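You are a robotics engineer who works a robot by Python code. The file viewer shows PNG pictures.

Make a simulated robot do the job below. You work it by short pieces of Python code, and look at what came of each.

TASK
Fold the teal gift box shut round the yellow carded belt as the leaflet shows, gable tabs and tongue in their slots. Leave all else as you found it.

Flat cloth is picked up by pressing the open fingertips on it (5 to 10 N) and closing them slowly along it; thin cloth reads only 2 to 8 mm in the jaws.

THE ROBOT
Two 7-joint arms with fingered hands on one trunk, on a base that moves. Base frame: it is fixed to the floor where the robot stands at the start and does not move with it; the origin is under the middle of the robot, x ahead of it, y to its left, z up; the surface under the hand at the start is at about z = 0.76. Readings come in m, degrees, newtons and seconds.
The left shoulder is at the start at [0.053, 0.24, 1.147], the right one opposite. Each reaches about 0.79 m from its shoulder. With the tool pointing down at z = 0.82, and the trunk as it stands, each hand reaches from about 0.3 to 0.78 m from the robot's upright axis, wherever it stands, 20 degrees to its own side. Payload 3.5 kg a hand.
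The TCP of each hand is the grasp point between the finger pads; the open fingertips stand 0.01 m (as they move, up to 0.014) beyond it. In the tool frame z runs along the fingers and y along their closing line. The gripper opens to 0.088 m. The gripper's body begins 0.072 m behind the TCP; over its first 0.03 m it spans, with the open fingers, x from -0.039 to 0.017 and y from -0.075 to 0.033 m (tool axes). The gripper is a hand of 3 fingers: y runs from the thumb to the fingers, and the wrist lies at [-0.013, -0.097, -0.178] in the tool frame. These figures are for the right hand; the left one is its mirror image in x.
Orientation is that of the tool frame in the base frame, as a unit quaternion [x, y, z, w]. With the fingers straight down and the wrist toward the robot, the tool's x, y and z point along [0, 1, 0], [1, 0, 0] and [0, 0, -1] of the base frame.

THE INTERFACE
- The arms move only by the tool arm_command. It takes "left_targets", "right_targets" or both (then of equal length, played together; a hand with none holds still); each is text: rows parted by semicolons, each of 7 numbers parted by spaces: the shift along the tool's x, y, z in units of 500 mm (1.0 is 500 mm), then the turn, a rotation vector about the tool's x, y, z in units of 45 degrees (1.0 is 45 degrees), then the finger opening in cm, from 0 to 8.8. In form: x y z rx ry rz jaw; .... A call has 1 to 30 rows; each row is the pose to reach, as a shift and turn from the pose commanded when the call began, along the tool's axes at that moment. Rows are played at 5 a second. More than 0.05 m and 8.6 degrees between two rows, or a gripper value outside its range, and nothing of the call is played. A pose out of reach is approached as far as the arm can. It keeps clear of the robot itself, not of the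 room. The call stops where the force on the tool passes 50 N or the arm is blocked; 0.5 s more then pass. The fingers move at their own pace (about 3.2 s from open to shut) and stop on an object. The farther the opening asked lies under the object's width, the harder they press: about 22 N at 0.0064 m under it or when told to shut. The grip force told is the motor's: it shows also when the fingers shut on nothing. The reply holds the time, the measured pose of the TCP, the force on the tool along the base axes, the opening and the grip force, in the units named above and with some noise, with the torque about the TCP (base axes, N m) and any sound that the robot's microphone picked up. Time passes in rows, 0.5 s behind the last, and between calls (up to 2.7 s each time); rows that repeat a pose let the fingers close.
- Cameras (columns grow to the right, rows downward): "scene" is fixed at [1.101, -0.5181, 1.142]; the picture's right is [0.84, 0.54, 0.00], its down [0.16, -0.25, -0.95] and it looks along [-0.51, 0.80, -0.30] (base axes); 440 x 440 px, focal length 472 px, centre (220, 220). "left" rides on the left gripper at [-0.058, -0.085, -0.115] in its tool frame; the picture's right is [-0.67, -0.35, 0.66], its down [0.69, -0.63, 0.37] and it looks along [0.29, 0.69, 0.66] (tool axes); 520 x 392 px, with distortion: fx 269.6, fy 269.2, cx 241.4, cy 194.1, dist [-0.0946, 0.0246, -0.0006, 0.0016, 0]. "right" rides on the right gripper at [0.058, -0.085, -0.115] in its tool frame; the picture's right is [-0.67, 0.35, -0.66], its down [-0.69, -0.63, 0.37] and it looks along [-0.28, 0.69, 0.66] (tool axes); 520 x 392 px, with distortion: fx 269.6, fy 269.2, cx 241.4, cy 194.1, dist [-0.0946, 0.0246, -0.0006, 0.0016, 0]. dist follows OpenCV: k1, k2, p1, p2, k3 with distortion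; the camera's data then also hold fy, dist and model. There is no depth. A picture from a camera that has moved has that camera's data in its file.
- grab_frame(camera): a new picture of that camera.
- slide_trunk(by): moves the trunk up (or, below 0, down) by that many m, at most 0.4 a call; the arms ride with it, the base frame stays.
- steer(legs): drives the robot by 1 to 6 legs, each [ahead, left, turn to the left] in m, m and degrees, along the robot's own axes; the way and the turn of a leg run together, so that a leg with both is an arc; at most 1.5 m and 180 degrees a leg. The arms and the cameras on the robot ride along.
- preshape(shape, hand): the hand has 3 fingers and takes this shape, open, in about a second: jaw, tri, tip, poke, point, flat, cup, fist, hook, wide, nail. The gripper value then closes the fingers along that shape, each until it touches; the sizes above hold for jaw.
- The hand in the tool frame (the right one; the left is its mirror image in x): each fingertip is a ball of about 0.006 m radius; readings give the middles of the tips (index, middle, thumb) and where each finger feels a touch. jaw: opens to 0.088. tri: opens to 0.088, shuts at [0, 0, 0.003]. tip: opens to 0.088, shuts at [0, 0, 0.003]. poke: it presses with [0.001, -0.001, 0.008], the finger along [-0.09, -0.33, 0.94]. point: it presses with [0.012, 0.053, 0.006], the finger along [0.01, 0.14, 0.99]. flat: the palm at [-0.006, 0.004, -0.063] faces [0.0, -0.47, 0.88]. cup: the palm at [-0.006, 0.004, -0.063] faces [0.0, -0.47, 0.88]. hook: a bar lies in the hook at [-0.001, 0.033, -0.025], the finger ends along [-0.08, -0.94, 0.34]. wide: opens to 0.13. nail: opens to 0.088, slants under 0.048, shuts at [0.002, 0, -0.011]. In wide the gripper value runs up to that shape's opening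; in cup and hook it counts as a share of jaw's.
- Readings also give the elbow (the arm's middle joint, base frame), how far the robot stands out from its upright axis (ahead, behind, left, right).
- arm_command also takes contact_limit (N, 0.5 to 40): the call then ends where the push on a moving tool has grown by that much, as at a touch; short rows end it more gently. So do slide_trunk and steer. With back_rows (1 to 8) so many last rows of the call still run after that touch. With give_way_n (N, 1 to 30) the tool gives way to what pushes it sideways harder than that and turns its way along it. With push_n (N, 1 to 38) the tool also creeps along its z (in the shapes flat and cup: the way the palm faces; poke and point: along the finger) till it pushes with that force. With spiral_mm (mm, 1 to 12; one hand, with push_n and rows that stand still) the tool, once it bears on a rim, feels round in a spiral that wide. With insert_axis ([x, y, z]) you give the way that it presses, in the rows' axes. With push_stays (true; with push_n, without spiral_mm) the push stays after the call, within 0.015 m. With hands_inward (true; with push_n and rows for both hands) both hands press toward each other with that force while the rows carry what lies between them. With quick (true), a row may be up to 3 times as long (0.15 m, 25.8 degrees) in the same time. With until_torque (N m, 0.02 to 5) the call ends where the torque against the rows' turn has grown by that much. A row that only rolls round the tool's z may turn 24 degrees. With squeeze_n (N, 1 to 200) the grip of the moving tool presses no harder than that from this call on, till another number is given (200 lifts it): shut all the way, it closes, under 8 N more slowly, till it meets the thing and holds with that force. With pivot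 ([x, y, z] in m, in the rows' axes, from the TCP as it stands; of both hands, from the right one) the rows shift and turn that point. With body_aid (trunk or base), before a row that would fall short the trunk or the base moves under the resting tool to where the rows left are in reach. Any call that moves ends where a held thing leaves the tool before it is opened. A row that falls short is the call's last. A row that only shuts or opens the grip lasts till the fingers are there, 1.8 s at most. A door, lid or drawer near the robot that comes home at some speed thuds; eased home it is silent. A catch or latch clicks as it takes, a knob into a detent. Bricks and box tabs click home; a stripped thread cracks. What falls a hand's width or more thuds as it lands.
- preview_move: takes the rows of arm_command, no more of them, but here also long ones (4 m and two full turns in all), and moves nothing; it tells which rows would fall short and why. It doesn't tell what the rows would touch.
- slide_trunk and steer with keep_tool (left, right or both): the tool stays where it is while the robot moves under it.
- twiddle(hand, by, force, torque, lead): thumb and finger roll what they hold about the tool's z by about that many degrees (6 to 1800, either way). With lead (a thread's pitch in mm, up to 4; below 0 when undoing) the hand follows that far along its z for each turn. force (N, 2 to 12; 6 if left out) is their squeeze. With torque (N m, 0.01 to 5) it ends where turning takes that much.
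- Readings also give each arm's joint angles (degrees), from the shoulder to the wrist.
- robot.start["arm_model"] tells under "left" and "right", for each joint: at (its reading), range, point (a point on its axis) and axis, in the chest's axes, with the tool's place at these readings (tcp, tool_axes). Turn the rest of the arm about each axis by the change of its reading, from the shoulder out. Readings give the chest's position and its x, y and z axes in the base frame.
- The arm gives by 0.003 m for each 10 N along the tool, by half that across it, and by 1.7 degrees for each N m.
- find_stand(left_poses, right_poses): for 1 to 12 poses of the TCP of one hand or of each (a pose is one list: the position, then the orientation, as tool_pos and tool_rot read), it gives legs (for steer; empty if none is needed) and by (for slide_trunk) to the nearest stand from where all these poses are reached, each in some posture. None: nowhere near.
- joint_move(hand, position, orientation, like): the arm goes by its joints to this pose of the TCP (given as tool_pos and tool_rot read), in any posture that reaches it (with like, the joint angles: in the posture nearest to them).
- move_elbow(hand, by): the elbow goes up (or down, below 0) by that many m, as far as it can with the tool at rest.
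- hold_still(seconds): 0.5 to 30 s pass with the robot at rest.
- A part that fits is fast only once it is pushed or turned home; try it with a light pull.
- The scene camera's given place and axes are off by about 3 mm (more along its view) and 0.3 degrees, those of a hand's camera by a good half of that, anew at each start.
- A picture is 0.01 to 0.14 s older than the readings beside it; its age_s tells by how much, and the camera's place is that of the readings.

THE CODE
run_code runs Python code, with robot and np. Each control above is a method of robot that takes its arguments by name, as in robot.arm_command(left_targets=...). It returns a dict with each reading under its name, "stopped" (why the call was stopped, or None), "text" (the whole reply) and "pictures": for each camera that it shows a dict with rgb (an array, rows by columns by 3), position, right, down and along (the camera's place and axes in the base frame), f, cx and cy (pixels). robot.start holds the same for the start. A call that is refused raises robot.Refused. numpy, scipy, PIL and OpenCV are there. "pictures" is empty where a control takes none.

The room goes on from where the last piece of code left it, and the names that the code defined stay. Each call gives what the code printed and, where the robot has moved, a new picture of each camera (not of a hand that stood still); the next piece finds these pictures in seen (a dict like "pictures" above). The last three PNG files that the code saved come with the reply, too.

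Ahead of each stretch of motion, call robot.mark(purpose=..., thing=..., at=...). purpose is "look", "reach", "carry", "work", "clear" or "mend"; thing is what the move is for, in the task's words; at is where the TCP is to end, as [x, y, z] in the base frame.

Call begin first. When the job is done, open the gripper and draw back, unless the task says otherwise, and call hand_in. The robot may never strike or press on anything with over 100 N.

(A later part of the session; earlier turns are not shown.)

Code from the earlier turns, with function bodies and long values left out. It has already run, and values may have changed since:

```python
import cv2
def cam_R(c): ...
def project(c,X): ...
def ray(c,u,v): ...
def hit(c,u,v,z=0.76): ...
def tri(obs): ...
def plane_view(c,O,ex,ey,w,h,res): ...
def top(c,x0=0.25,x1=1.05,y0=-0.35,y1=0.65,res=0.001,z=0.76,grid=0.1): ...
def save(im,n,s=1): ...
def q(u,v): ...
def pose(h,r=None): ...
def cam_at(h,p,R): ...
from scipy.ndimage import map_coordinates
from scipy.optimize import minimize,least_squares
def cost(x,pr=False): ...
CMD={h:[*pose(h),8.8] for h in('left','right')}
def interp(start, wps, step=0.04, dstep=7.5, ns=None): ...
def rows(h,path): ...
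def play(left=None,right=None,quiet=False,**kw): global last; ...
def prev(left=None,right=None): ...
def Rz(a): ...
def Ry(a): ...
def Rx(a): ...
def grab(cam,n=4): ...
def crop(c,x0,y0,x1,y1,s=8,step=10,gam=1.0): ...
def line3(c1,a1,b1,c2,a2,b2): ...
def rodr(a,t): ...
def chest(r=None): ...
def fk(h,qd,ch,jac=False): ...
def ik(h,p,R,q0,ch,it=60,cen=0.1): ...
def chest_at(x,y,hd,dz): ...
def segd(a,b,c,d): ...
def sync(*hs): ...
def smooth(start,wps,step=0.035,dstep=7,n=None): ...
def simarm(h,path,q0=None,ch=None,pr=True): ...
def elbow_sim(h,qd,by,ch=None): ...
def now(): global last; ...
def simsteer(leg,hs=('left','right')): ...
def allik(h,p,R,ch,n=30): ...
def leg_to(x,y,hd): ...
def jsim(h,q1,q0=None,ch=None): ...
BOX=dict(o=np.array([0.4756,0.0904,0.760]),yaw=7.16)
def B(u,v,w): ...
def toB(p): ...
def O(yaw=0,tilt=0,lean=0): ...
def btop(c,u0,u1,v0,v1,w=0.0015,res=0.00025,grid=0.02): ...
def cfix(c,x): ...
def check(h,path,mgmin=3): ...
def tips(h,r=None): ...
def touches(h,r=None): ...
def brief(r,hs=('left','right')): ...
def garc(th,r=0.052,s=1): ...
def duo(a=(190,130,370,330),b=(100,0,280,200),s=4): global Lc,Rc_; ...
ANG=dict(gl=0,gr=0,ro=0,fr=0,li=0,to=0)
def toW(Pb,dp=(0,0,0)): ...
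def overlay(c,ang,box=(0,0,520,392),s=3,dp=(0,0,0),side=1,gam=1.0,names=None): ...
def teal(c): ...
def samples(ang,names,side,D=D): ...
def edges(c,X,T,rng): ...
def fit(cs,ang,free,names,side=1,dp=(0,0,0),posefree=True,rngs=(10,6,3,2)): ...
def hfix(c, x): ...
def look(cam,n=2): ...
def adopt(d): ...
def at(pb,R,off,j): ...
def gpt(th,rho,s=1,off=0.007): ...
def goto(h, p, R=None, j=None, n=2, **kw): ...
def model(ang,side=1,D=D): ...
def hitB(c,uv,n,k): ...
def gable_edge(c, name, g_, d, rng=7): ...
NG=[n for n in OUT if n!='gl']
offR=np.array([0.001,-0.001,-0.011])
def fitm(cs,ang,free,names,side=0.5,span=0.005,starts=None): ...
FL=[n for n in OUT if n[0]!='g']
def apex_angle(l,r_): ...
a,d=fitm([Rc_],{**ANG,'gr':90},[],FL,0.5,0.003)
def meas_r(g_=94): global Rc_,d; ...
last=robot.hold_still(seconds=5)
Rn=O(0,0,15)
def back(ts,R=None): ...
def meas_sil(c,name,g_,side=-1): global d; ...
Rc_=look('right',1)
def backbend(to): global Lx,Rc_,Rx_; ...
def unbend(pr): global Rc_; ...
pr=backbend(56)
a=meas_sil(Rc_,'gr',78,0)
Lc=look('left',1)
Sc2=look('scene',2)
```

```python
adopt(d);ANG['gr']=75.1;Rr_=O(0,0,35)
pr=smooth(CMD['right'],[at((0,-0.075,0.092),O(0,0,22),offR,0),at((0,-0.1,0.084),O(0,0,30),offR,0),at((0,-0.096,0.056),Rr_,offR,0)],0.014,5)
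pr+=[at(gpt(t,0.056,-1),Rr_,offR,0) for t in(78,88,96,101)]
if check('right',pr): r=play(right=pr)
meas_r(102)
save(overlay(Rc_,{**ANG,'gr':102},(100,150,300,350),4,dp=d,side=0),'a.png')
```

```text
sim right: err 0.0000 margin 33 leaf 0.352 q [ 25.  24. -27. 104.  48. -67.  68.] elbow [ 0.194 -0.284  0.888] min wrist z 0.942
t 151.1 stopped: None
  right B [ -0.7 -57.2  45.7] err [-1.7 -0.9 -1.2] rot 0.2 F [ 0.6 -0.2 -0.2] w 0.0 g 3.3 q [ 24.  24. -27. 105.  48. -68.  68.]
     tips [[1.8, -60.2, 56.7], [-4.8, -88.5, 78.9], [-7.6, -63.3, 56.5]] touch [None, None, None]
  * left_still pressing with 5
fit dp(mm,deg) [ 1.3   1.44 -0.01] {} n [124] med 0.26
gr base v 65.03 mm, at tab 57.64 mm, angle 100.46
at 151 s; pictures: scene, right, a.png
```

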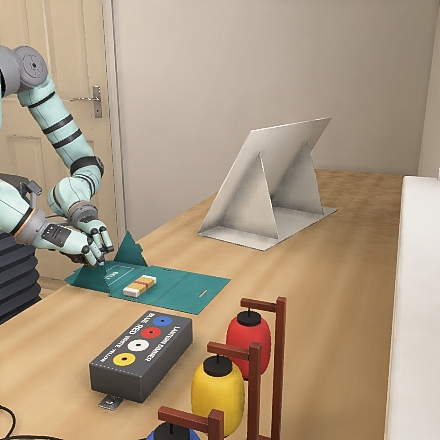

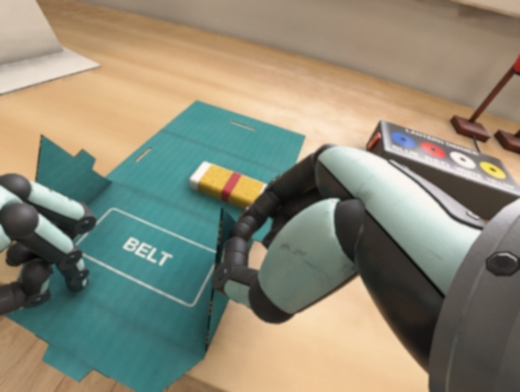

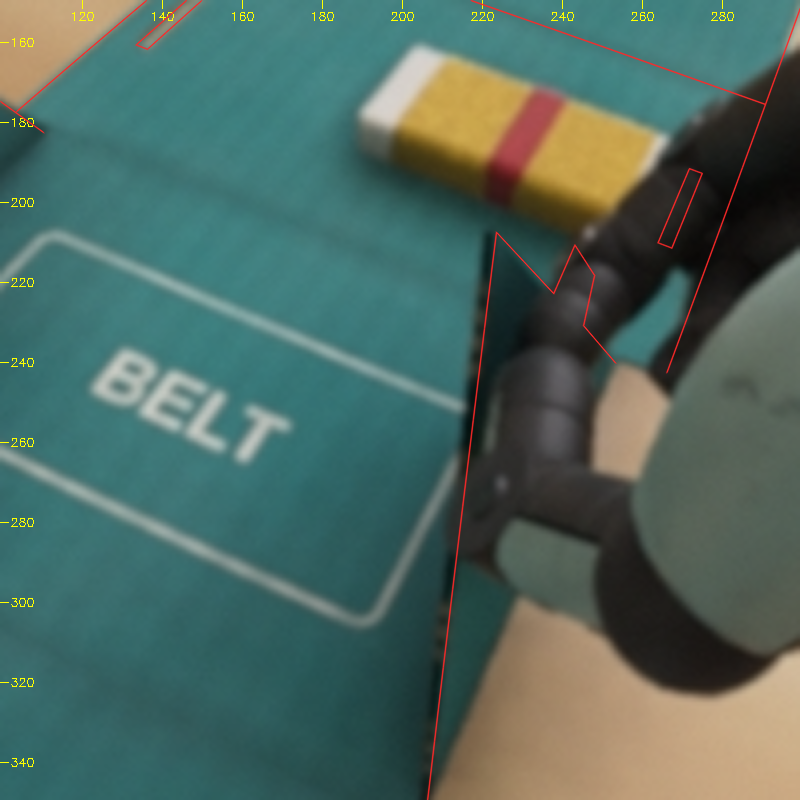

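```python
r=play(right=[at(gpt(t,0.056,-1),Rr_,offR,0) for t in(102.5,102.5,102.5,94,84,76)])
meas_r(89)
save(overlay(Rc_,{**ANG,'gr':90},(100,150,300,350),4,dp=d,side=0),'a.png')
```

```text
t 152.8 stopped: None
  right B [ -0.1 -81.8  42.6] err [-1.1 -1.6 -0.6] rot 0.2 F [ 0.4 -0.5  0.7] w 0.0 g 3.3 q [ 23.  27. -26. 105.  51. -65.  65.]
     tips [[2.4, -84.8, 53.6], [-4.2, -113.1, 75.8], [-7.0, -88.0, 53.4]] touch [None, None, None]
  * left_still pressing with 5
fit dp(mm,deg) [ 1.23  0.84 -0.03] {} n [141] med 0.24
gr base v 65.65 mm, at tab 63.53 mm, angle 93.03
at 153 s; pictures: scene, right, a.png
```

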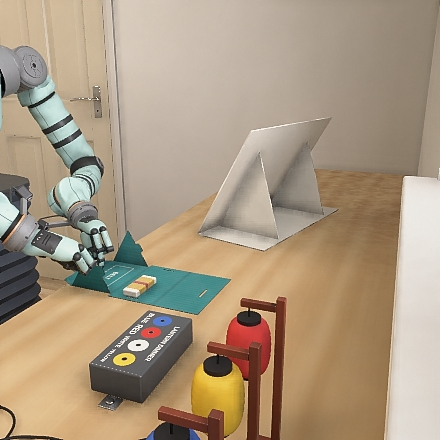

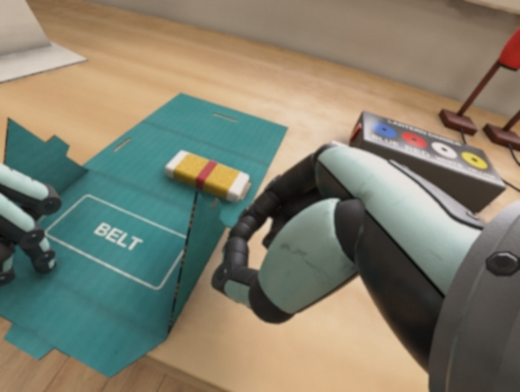

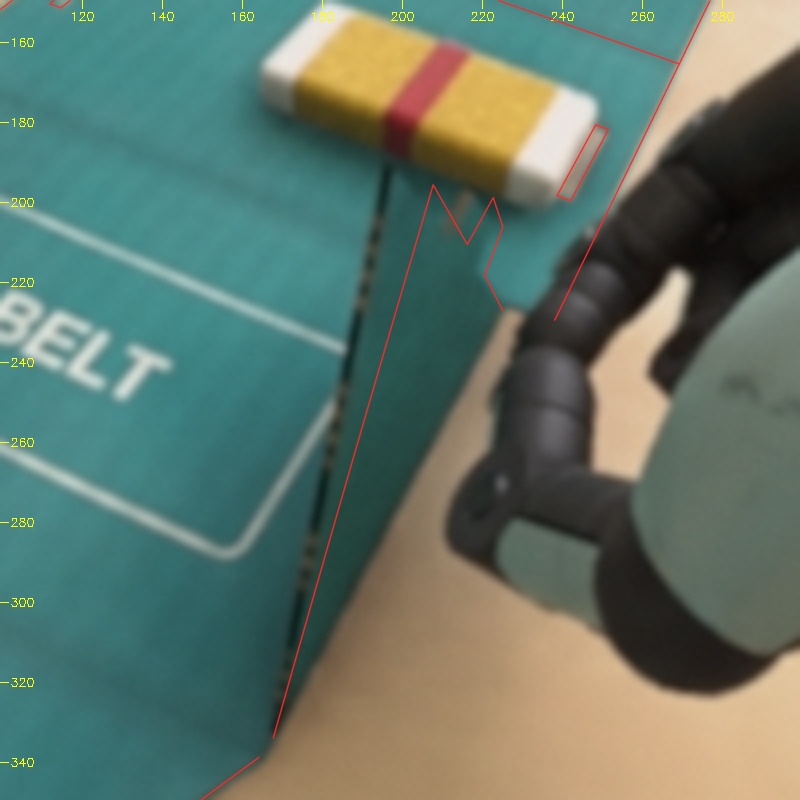

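```python
adopt(d);ANG['gr']=94.4;Rn=O(0,0,15)
offI=np.array(last['right_fingertips'][0]);print(offI)
pr=smooth(CMD['right'],[at((0,-0.08,0.089),O(0,0,25),offI,0),at((0,-0.051,0.09),Rn,offI,0),at((0,-0.049,0.069),Rn,offI,0)],0.014,5)
r=play(right=pr)
def tip_to(h,i,pb,n=3,**kw):
    dlt=np.array(pb)-tips(h)[i];return goto(h,pose(h)[0]+Rz(BOX['yaw']).apply(dlt),n=n,**kw)
r=tip_to('right',0,(0,-0.0585,0.069),5)
Rc_=look('right',1);a=meas_sil(Rc_,'gr',91,0)
save(overlay(Rc_,{**ANG,'gr':90},(170,200,300,380),6,dp=d,side=0,gam=0.7),'c.png')
```

```text
[ 0.0039  0.0025 -0.0107]
t 154.5 stopped: None
  right B [ -5.2 -51.1  55.1] err [-2.7 -1.1 -2.6] rot 0.1 F [-0.4 -0.1  0.3] w 0.0 g 3.1 q [ 32.  21. -34. 108.  42. -93.  81.]
     tips [[-2.7, -50.1, 66.4], [-9.3, -69.1, 97.1], [-12.1, -53.2, 67.4]] touch [None, None, None]
  * left_still pressing with 5
t 155.8 stopped: None
  right B [ -1.7 -60.2  60.1] err [ 0.8 -0.7  2.4] rot 0.1 F [ 0.1 -0.6  0.1] w 0.0 g 3.5 q [ 32.  22. -33. 108.  43. -93.  80.]
     tips [[0.8, -59.2, 71.4], [-5.8, -78.2, 102.1], [-8.6, -62.3, 72.4]] touch [None, None, None]
  * left_still pressing with 5
fit dp(mm,deg) [-0.63 -0.22  0.17] {} n [131] med 0.33
fit dp(mm,deg) [-0.63 -0.22  0.17] {'gr': 91.1} n [11] med 0.63
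at 156 s; pictures: scene, right, c.png
```

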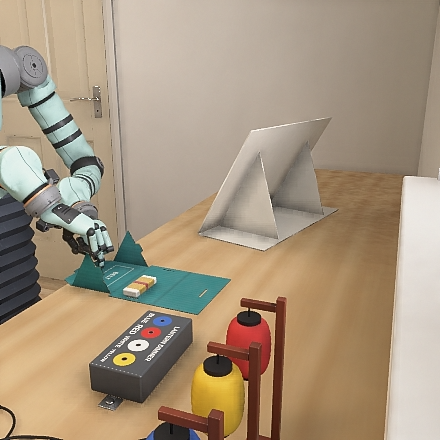

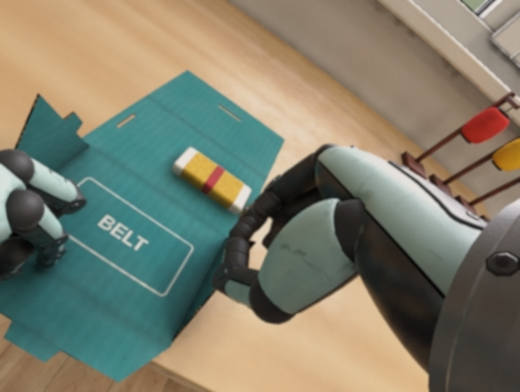

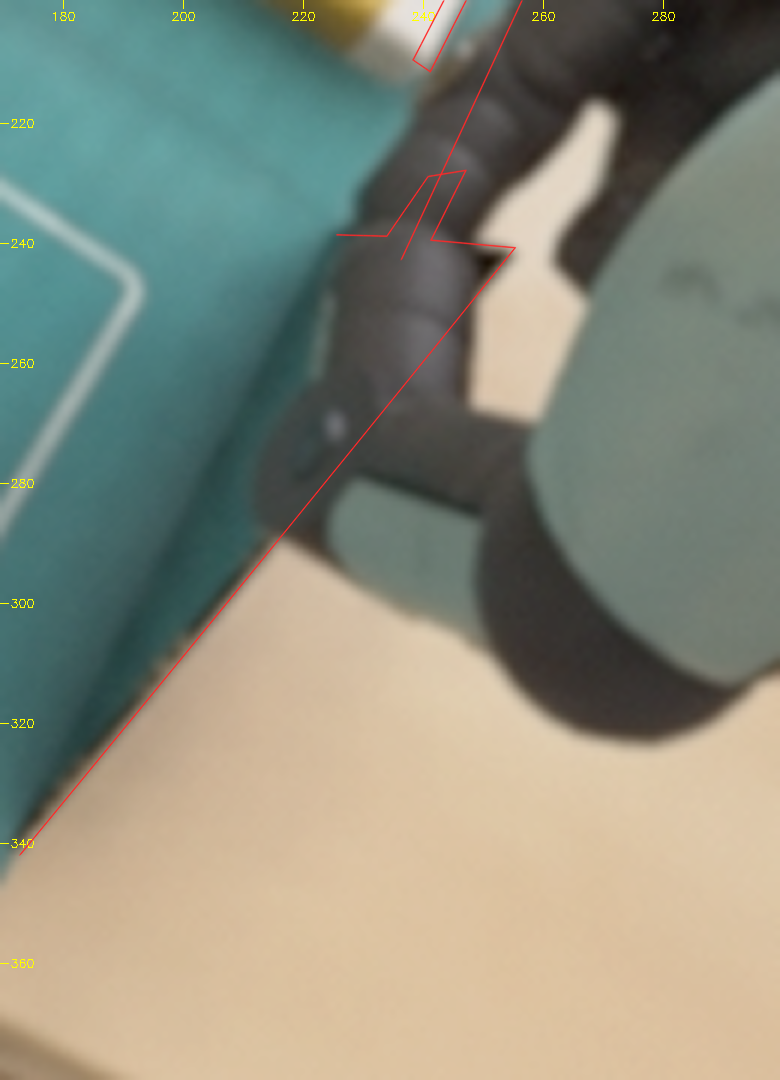

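```python
robot.mark(purpose='clear',thing='right gable of the teal gift box',at=list(B(0,-0.05,0.068)))
r=tip_to('right',0,(0.004,-0.049,0.077),3)
Rc_=look('right',1);a=meas_sil(Rc_,'gr',91,0)
save(overlay(Rc_,{**ANG,'gr':90},(170,200,300,380),6,dp=d,side=0,gam=0.7),'c.png')
```

```text
t 156.9 stopped: None
  right B [  3.8 -49.9  65.5] err [ 2.3  0.1 -0.2] rot 0.1 F [ 0.2 -0.2 -0.1] w 0.0 g 3.3 q [ 34.  20. -34. 107.  43. -94.  80.]
     tips [[6.3, -48.9, 76.8], [-0.3, -67.8, 107.5], [-3.1, -51.9, 77.8]] touch [None, None, None]
  * left_still pressing with 5
fit dp(mm,deg) [0.31 0.49 0.17] {} n [117] med 0.26
fit dp(mm,deg) [0.31 0.49 0.17] {'gr': 90.3} n [16] med 0.49
at 157 s; pictures: scene, right, c.png
```

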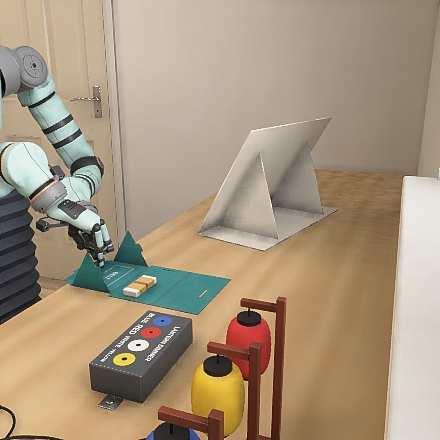

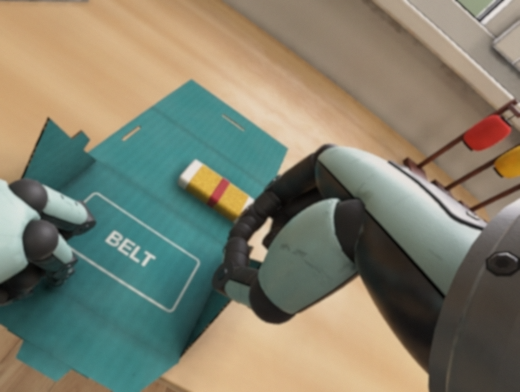

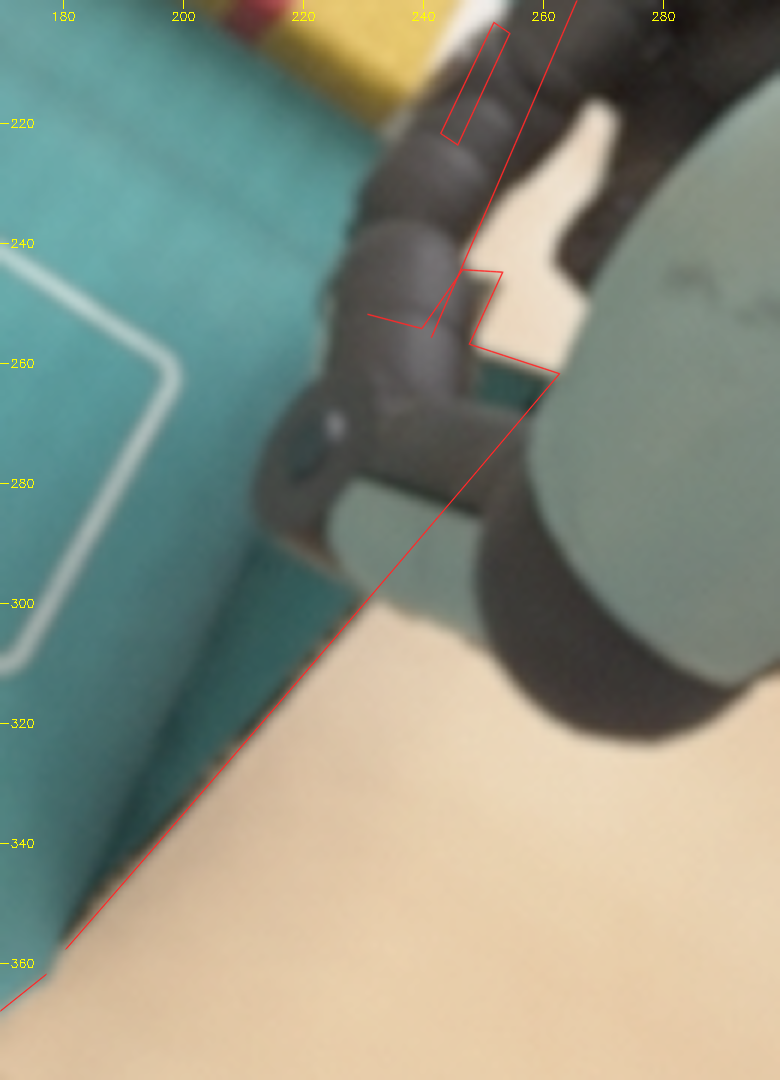

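```python
adopt(d);ANG['gr']=90;sync('left')
Rh=O(-35,20)
robot.mark(purpose='clear',thing='floor panel of the teal gift box',at=list(B(-0.138,0.097,0.02)))
pl=smooth(CMD['left'],[(CMD['left'][0]+[-0.004,0,0.018],CMD['left'][1],8.8),(B(-0.138,0.097,0.024),Rh,8.8)],0.02)
if check('left',pl):
    r=play(left=pl)
    last=robot.preshape(shape='jaw',hand='left');sync('left')
    robot.mark(purpose='reach',thing='left gable of the teal gift box',at=list(B(0,0.05,0.058)))
    pr=smooth(CMD['right'],[at((0,0.044,0.069),O(0,0,10),offI,0)],0.018,5)
    if check('right',pr) and 'every row' in prev(right=pr)['text']: r=play(right=pr)
Rc_=look('right',2);Lc=look('left',1)
a,d=fitm([Rc_],ANG,[],FL,0.5,0.003);o=gable_edge(Rc_,'gl',92,d,8)
save(overlay(Rc_,{**ANG,'gl':90},(40,80,320,380),4,dp=d,side=0),'a.png')
```

```text
sim left: err 0.0000 margin 13 leaf 0.271 q [ 14.  49. -54. 131.   6. -56.  65.] elbow [0.028 0.485 0.935] min wrist z 0.894
t 159.1 stopped: None
  left B [-138.7   97.9   21.4] err [-0.7  0.9 -2.6] rot 0.1 F [-0.5 -0.2 -0.6] w 0.0 g 0.0 q [ 14.  49. -54. 132.   5. -56.  66.]
     tips [[-139.7, 95.9, 18.1], [-147.2, 114.3, 56.7], [-152.7, 102.8, 52.2]] touch [None, None, None]
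  sim right: err 0.0000 margin 30 leaf 0.256 q [  41.    7.  -42.   96.   35. -100.   88.] elbow [ 0.246 -0.17   0.907] min wrist z 0.991
every row is in reach
right fingertips at the last pose, as now bent (base frame): [[0.46, 0.137, 0.829], [0.457, 0.12, 0.861], [0.451, 0.134, 0.83]]
t 162.5 stopped: None
  right B [-0.8 43.3 56. ] err [ 1.7  1.3 -1.8] rot 0.3 F [0.6 0.8 0.7] w 0.0 g 3.1 q [ 45.  12. -47.  96.  39. -99.  94.]
     tips [[1.7, 45.3, 67.2], [-4.9, 28.9, 99.3], [-7.7, 42.3, 68.4]] touch [None, None, None]
fit dp(mm,deg) [-2.74 -0.75 -0.24] {} n [70] med 0.01
gl base v 67.49 mm, at tab 65.76 mm, angle 92.47
at 163 s; pictures: scene, right, left, a.png
```

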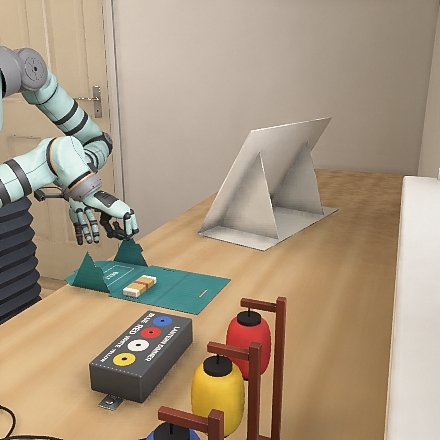

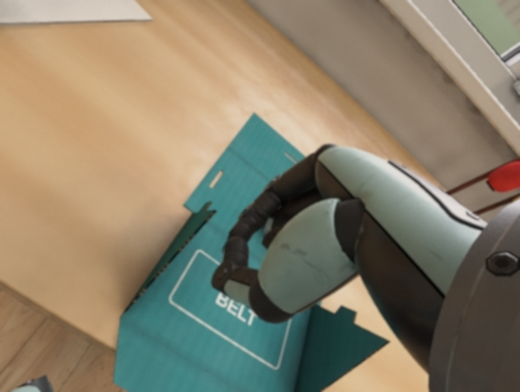

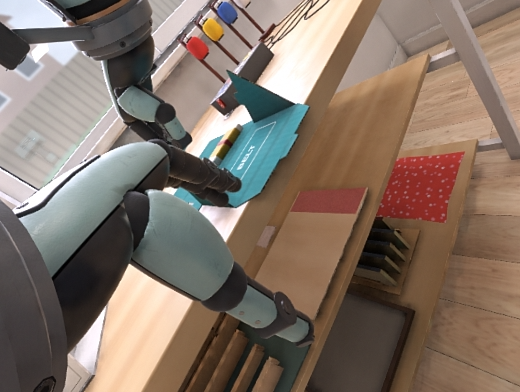

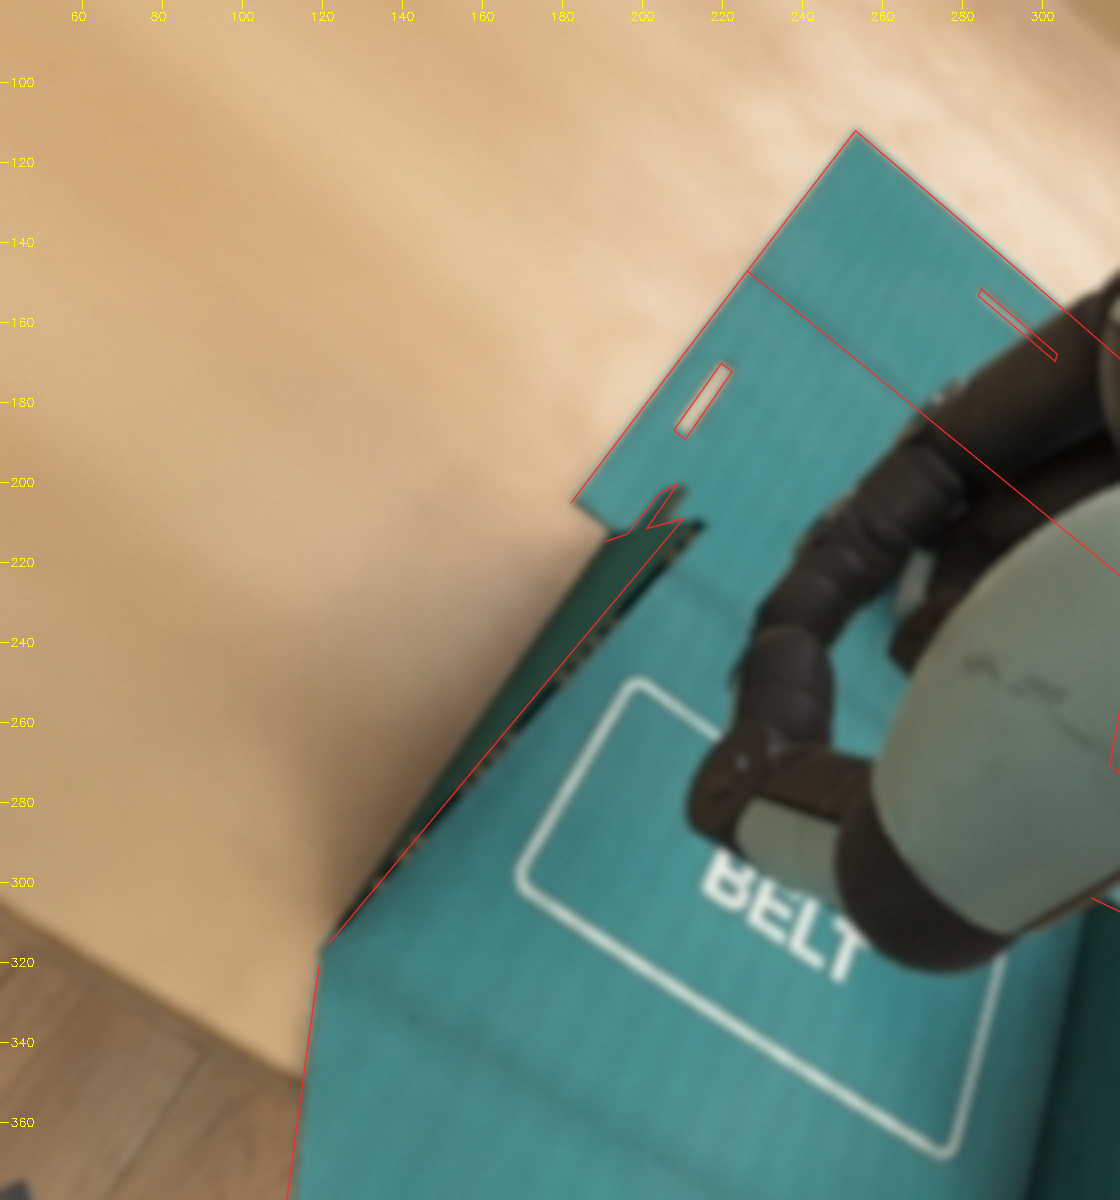

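```python
adopt(d)
robot.mark(purpose='work',thing='left gable of the teal gift box',at=list(B(0,0.057,0.057)))
r=tip_to('right',0,(0.0,0.0578,0.068),6)
def meas_l(g_=91):
    global Rc_,d
    Rc_=look('right',2);a,d=fitm([Rc_],ANG,[],FL+['gr'],0.5,0.002);o=gable_edge(Rc_,'gl',g_,d,8)
    save(overlay(Rc_,{**ANG,'gl':90},(100,180,260,330),6,dp=d,side=0,gam=0.8),'a.png')
meas_l()
```

```text
t 164.3 stopped: None
  right B [-2.  55.6 57.4] err [ 0.4 -0.2  0.6] rot 0.3 F [0.3 0.6 0.3] w 0.0 g 3.0 q [  48.   12.  -50.   96.   40. -100.   98.]
     tips [[0.4, 57.6, 68.6], [-6.0, 41.2, 100.7], [-8.9, 54.6, 69.8]] touch [None, None, None]
fit dp(mm,deg) [ 0.62  1.44 -0.09] {} n [93] med 0.23
gl base v 68.33 mm, at tab 65.75 mm, angle 93.68
at 164 s; pictures: scene, right, a.png
```

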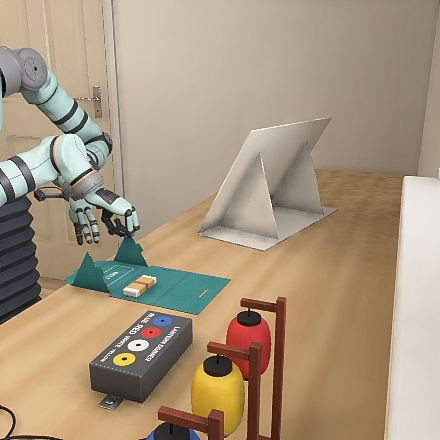

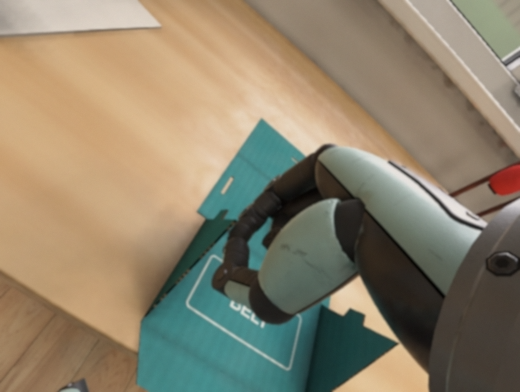

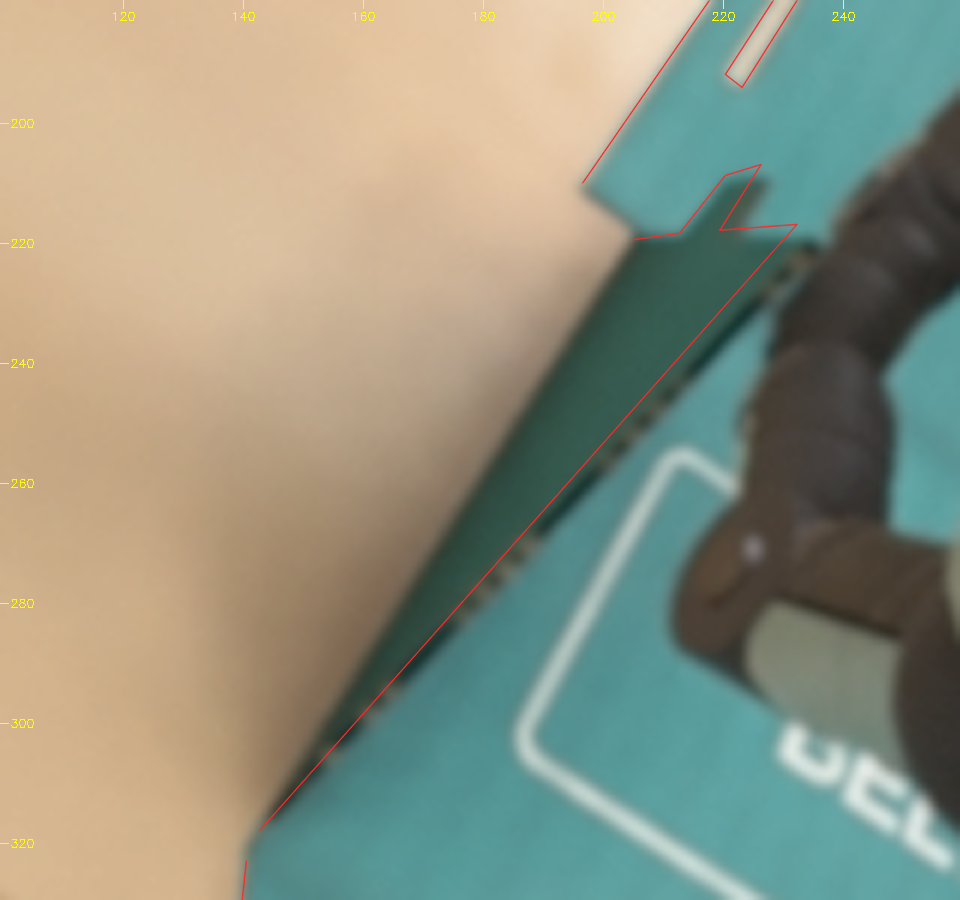

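```python
La=look('left',2)
r=goto('right',pose('right')[0]+Rz(BOX['yaw']).apply([0,0.0024,0]),n=4)
Lb=look('left',2)
for c in(Lc,La,Lb): fit([c],ANG,[],FL+['gr'],0,dp=d,rngs=(5,3,2))
meas_l(90)
```

```text
t 165.3 stopped: None
  right B [-3.6 57.6 57.9] err [-1.6 -0.4  0.5] rot 0.3 F [0.1 0.3 0.1] w 0.0 g 3.4 q [  48.   12.  -51.   96.   40. -100.   98.]
     tips [[-1.2, 59.6, 69.1], [-7.7, 43.3, 101.2], [-10.6, 56.6, 70.3]] touch [None, None, None]
fit dp(mm,deg) [ 3.69 -2.9  -0.74] {} n [86] med 0.49
fit dp(mm,deg) [ 3.65 -2.99 -0.47] {} n [84] med 0.51
fit dp(mm,deg) [ 3.49 -2.63 -0.51] {} n [78] med 0.51
fit dp(mm,deg) [ 1.48 -0.57 -0.23] {} n [97] med 0.23
gl base v 68.84 mm, at tab 66.20 mm, angle 93.78
at 165 s; pictures: scene, a.png
```

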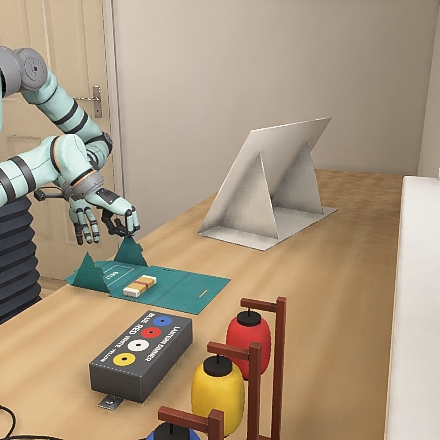

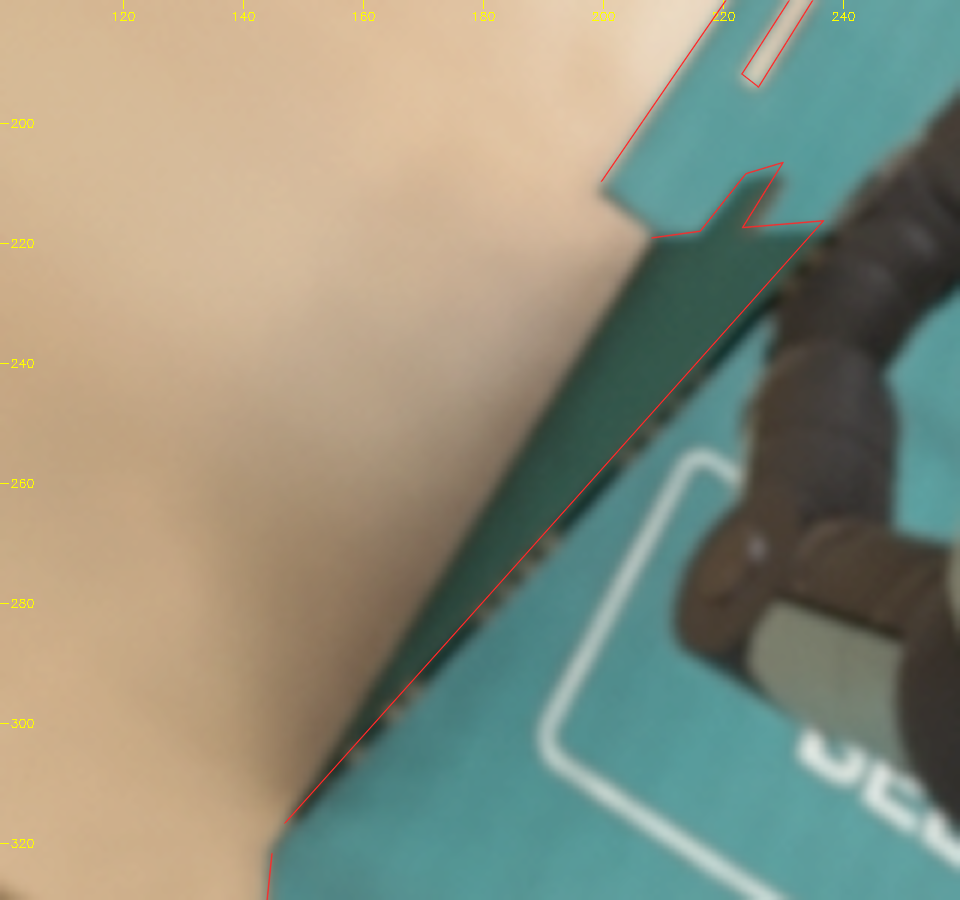

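```python
def gable_sil(c,name,g_,d,side,t0=0.08,t1=0.88,rng=2.5):
    out=[];pl=model({**ANG,name:g_},side)[name];G=cv2.GaussianBlur(c['rgb'][...,2].astype(float),(0,0),0.5);sg=np.sign(pl[0][1])*-side
    for t in np.linspace(t0,t1,25):
        Pb=pl[0]+t*(pl[1]-pl[0]);dv=sg*np.arange(-rng,rng+.01,0.05)*0.001;val=0
        for dt in np.linspace(-0.03,0.03,7):
            uv=project(c,toW(Pb+dt*(pl[1]-pl[0])+dv[:,None]*[0,1,0],d));val=val+map_coordinates(G,[uv[:,1],uv[:,0]],order=3)
        out.append((Pb[2],Pb[1]+dv[np.gradient(val).argmax()]))
    out=np.array(out);s=least_squares(lambda x:(x[0]+x[1]*out[:,0]-np.abs(out[:,1]))*1000,[0.066,0],loss='soft_l1',f_scale=0.1).x
    an=90-np.degrees(np.arctan(s[1]));print(name,'base v %.2f mm, angle %.2f'%(s[0]*1000,an));return an
an=gable_sil(Rc_,'gl',91,d,1)
if 90.5<an<92.5:
    r=goto('right',pose('right')[0]+Rz(BOX['yaw']).apply([0.0005,(an-90)*0.0012,0]),n=3)
    meas_l(90);an=gable_sil(Rc_,'gl',90,d,1)
```

```text
gl base v 65.09 mm, angle 90.74
t 166.0 stopped: None
  right B [-3.3 56.8 58.1] err [-0.1 -1.7  0.2] rot 0.3 F [ 0.4  0.2 -0.6] w 0.0 g 2.8 q [  48.   12.  -50.   96.   40. -100.   98.]
     tips [[-0.8, 58.8, 69.3], [-7.3, 42.4, 101.4], [-10.0, 56.6, 69.8]] touch [None, None, None]
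fit dp(mm,deg) [ 1.75  0.62 -0.21] {} n [97] med 0.28
gl base v 68.79 mm, at tab 66.30 mm, angle 93.56
gl base v 65.01 mm, angle 90.71
at 166 s; pictures: scene, a.png
```

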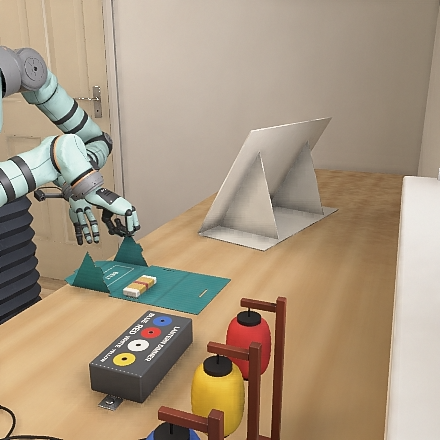

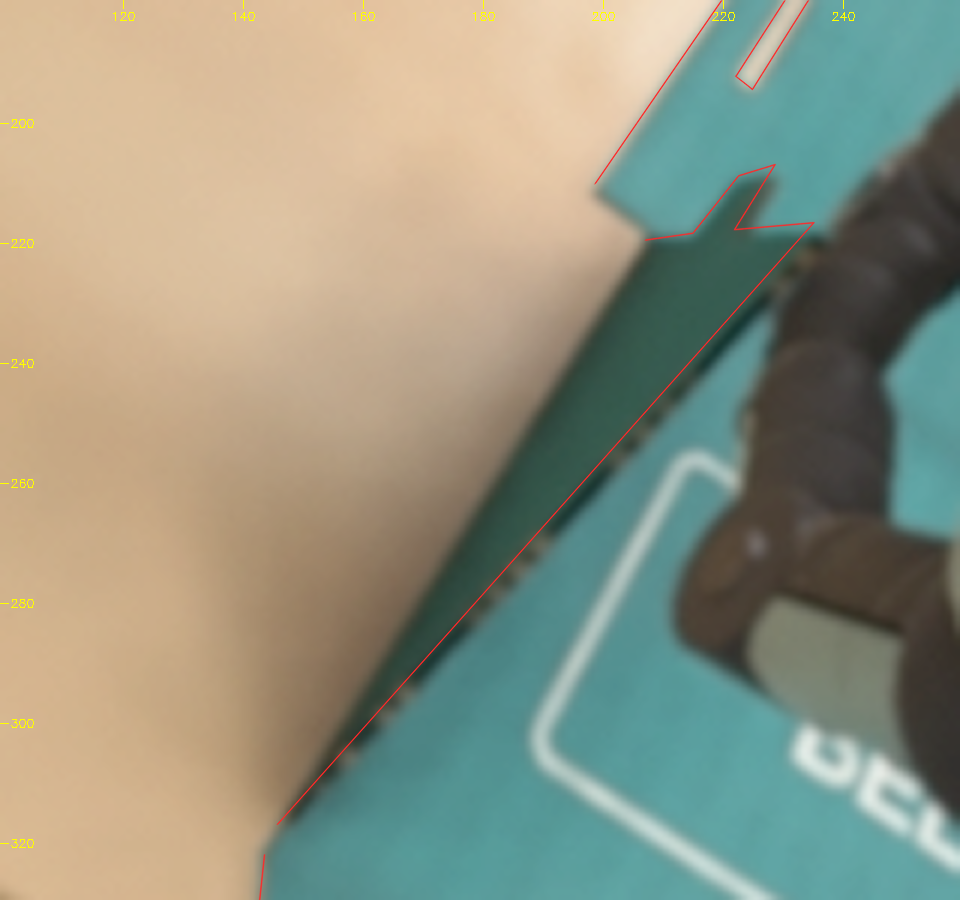

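```python
r=goto('right',pose('right')[0]+Rz(BOX['yaw']).apply([0.0,0.0014,0]),n=3)
meas_l(90);an=gable_sil(Rc_,'gl',90,d,1)
```

```text
t 166.8 stopped: None
  right B [-3.  60.1 59.2] err [0.2 1.9 1.1] rot 0.3 F [0.3 0.1 0.3] w 0.0 g 2.9 q [  48.   11.  -50.   95.   40. -100.   98.]
     tips [[-0.6, 62.1, 70.4], [-7.1, 45.8, 102.5], [-10.2, 60.3, 71.2]] touch [None, None, None]
fit dp(mm,deg) [ 1.82  0.73 -0.22] {} n [101] med 0.23
gl base v 69.08 mm, at tab 67.39 mm, angle 92.41
gl base v 65.41 mm, angle 88.87
at 167 s; pictures: scene, a.png
```

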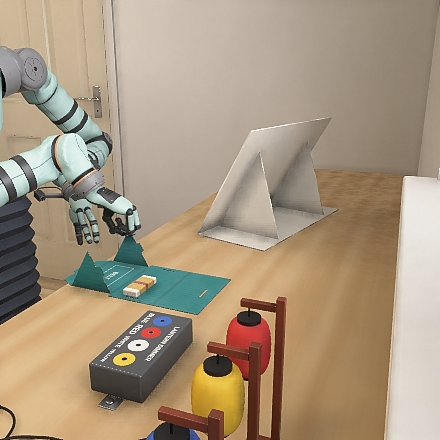

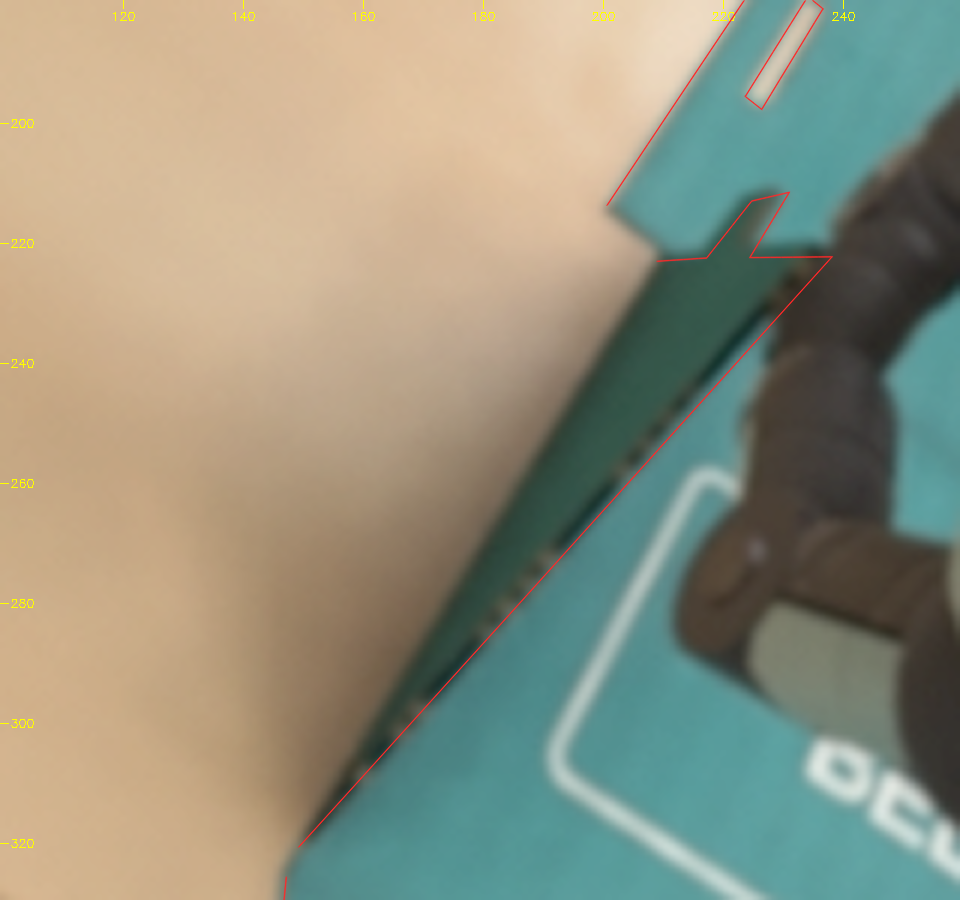

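```python
adopt((0.0012,0.0003,-0.1));ANG['gl']=89.3
robot.mark(purpose='reach',thing='yellow carded belt',at=list(B(0.085,-0.03,0.0)))
Rp=O()
pr=smooth(CMD['right'],[(B(0.008,0.04,0.058),O(0,0,8),0.5),(B(0.086,-0.026,0.04),Rp,4.0),(B(0.087,-0.028,0.022),Rp,4.6)],0.014,5)
if check('right',pr): r=play(right=pr)
Rc_=look('right',2)
save(btop(Rc_,0.04,0.13,-0.08,0.03,0.0155,0.00015,0.01),'a.png')
```

```text
sim right: err 0.0000 margin 35 leaf 0.250 q [ 55.  17. -51.  75.  40. -84.  82.] elbow [ 0.31  -0.193  0.967] min wrist z 0.96
t 169.4 stopped: None
  right B [ 88.  -25.6  22.5] err [1.  2.4 0.5] rot 0.3 F [ 0.1 -0.4  0.6] w 0.0459 g 0.1 q [ 55.  17. -50.  76.  41. -85.  82.]
     tips [[116.9, -26.0, 34.0], [86.2, -32.8, 63.0], [59.0, -25.3, 33.9]] touch [None, None, None]
at 169 s; pictures: scene, right, a.png
```

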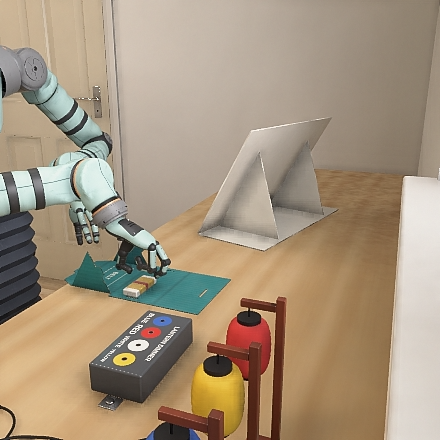

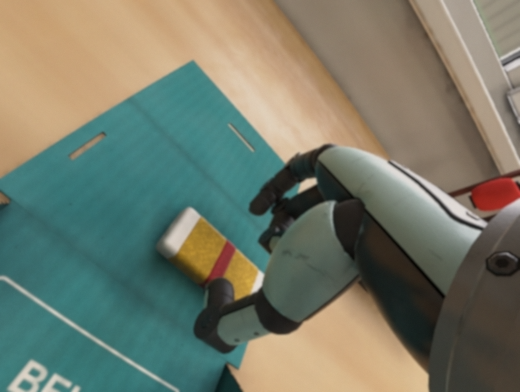

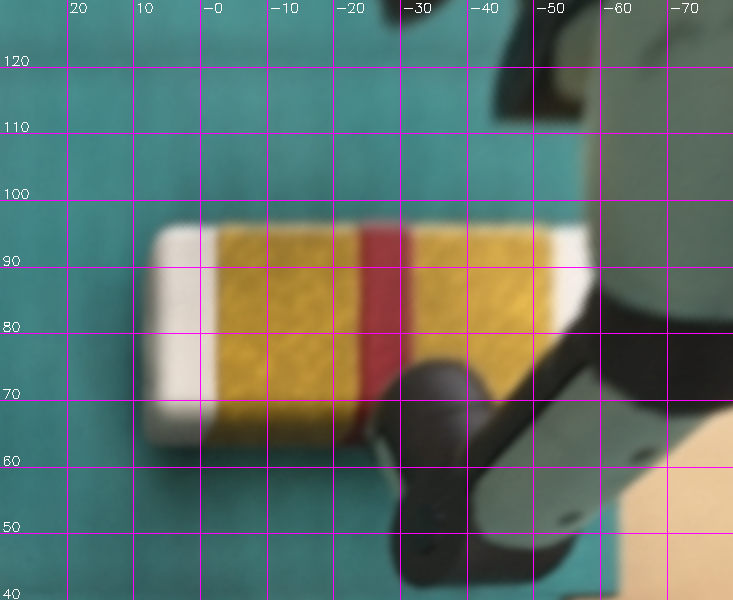

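```python
r=goto('right',B(0.0835,-0.0277,0.0),j=4.2,n=6,contact_limit=3)
if abs(toB(pose('right')[0])[2]+0.001)>0.001: r=goto('right',B(0.0835,-0.0277,-0.001),n=2)
r=play(right=[(CMD['right'][0],Rp,0)],squeeze_n=5)
Rc_=look('right',2)
save(btop(Rc_,0.04,0.13,-0.08,0.03,0.0155,0.00015,0.01),'a.png')
```

```text
t 171.2 stopped: None
  right B [ 83.  -27.7  -0.9] err [-0.5 -0.  -0.9] rot 0.3 F [-0.3 -0.2 -0.6] w 0.0428 g 0.1 q [ 54.  17. -52.  74.  38. -81.  82.]
     tips [[109.9, -27.7, 9.7], [81.2, -34.9, 39.6], [54.7, -27.9, 10.7]] touch [None, None, None]
t 172.7 stopped: None
  right B [ 83.  -27.5  -0.5] err [-0.5  0.2 -0.5] rot 0.3 F [-0.  -0.1  0.1] w 0.0256 g 4.5 q [ 54.  17. -52.  74.  38. -81.  82.]
     tips [[101.6, -25.5, 9.9], [80.5, -34.8, 43.2], [62.5, -26.6, 10.6]] touch [[96.7, -26.7, 9.5], None, [66.8, -26.4, 9.9]]
at 173 s; pictures: scene, right, a.png
```

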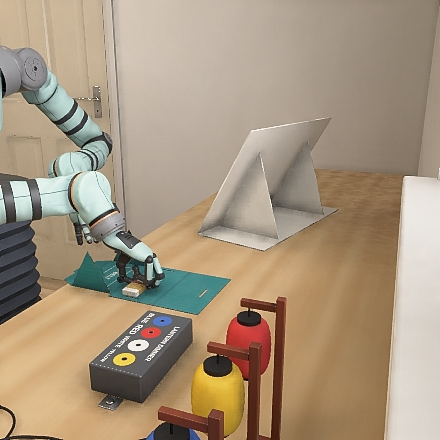

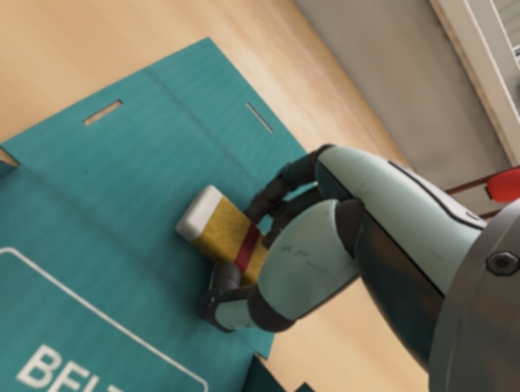

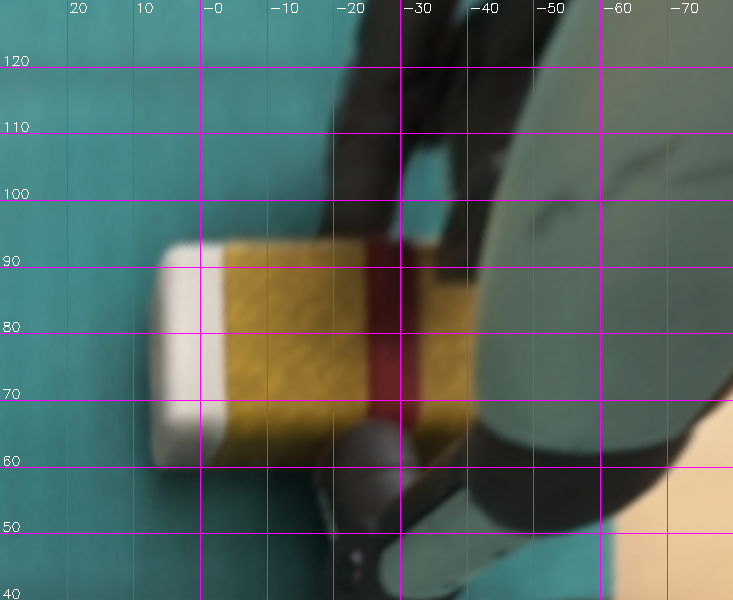

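```python
robot.mark(purpose='carry',thing='yellow carded belt',at=list(B(0.002,0,0)))
pr=smooth(CMD['right'],[(B(0.081,-0.018,0.012),Rp,0),(B(0.055,0.0,0.015),Rp,0),(B(0.008,0.001,0.012),Rp,0),(B(0.002,0.001,0.004),Rp,0)],0.013,5)
if check('right',pr) and 'every row' in prev(right=pr)['text']: r=play(right=pr)
if not r['stopped']: r=goto('right',B(0.002,0.0005,-0.002),n=4,contact_limit=1.5)
Rc_=look('right',2)
a,d=fitm([Rc_],ANG,[],FL,0.5,0.002);o=gable_edge(Rc_,'gl',89.5,d,5)
save(overlay(Rc_,{**ANG,'gl':90},(0,0,420,392),3,dp=d,side=0),'a.png')
```

```text
sim right: err 0.0000 margin 37 leaf 0.289 q [ 45.  15. -53.  91.  36. -98.  93.] elbow [ 0.27  -0.201  0.923] min wrist z 0.942
every row is in reach
right fingertips at the last pose, as now bent (base frame): [[0.484, 0.098, 0.774], [0.464, 0.086, 0.808], [0.445, 0.091, 0.775]]
t 174.9 stopped: None
  right B [2.6 1.1 1.6] err [ 0.6  0.1 -2.4] rot 0.3 F [0.3 0.2 0.2] w 0.0252 g 5.2 q [ 45.  15. -54.  92.  35. -97.  93.]
     tips [[21.2, 3.1, 12.0], [1.2, -6.4, 50.2], [-17.9, 2.1, 12.7]] touch [[18.0, 1.7, 12.1], None, [-13.4, 1.8, 11.4]]
t 175.9 stopped: None
  right B [ 1.8 -0.6 -0.5] err [-0.2 -1.1  1.5] rot 0.3 F [-0.1 -0.6  0.9] w 0.0252 g 5.1 q [ 44.  16. -54.  92.  35. -97.  93.]
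     tips [[20.4, 1.4, 9.9], [0.5, -8.1, 48.1], [-18.7, 0.4, 10.6]] touch [[17.7, 0.3, 10.1], None, [-14.1, 0.3, 9.9]]
fit dp(mm,deg) [ 0.14 -0.46  0.12] {} n [73] med 0.29
gl base v 65.61 mm, at tab 66.47 mm, angle 88.77
at 176 s; pictures: scene, right, a.png
```

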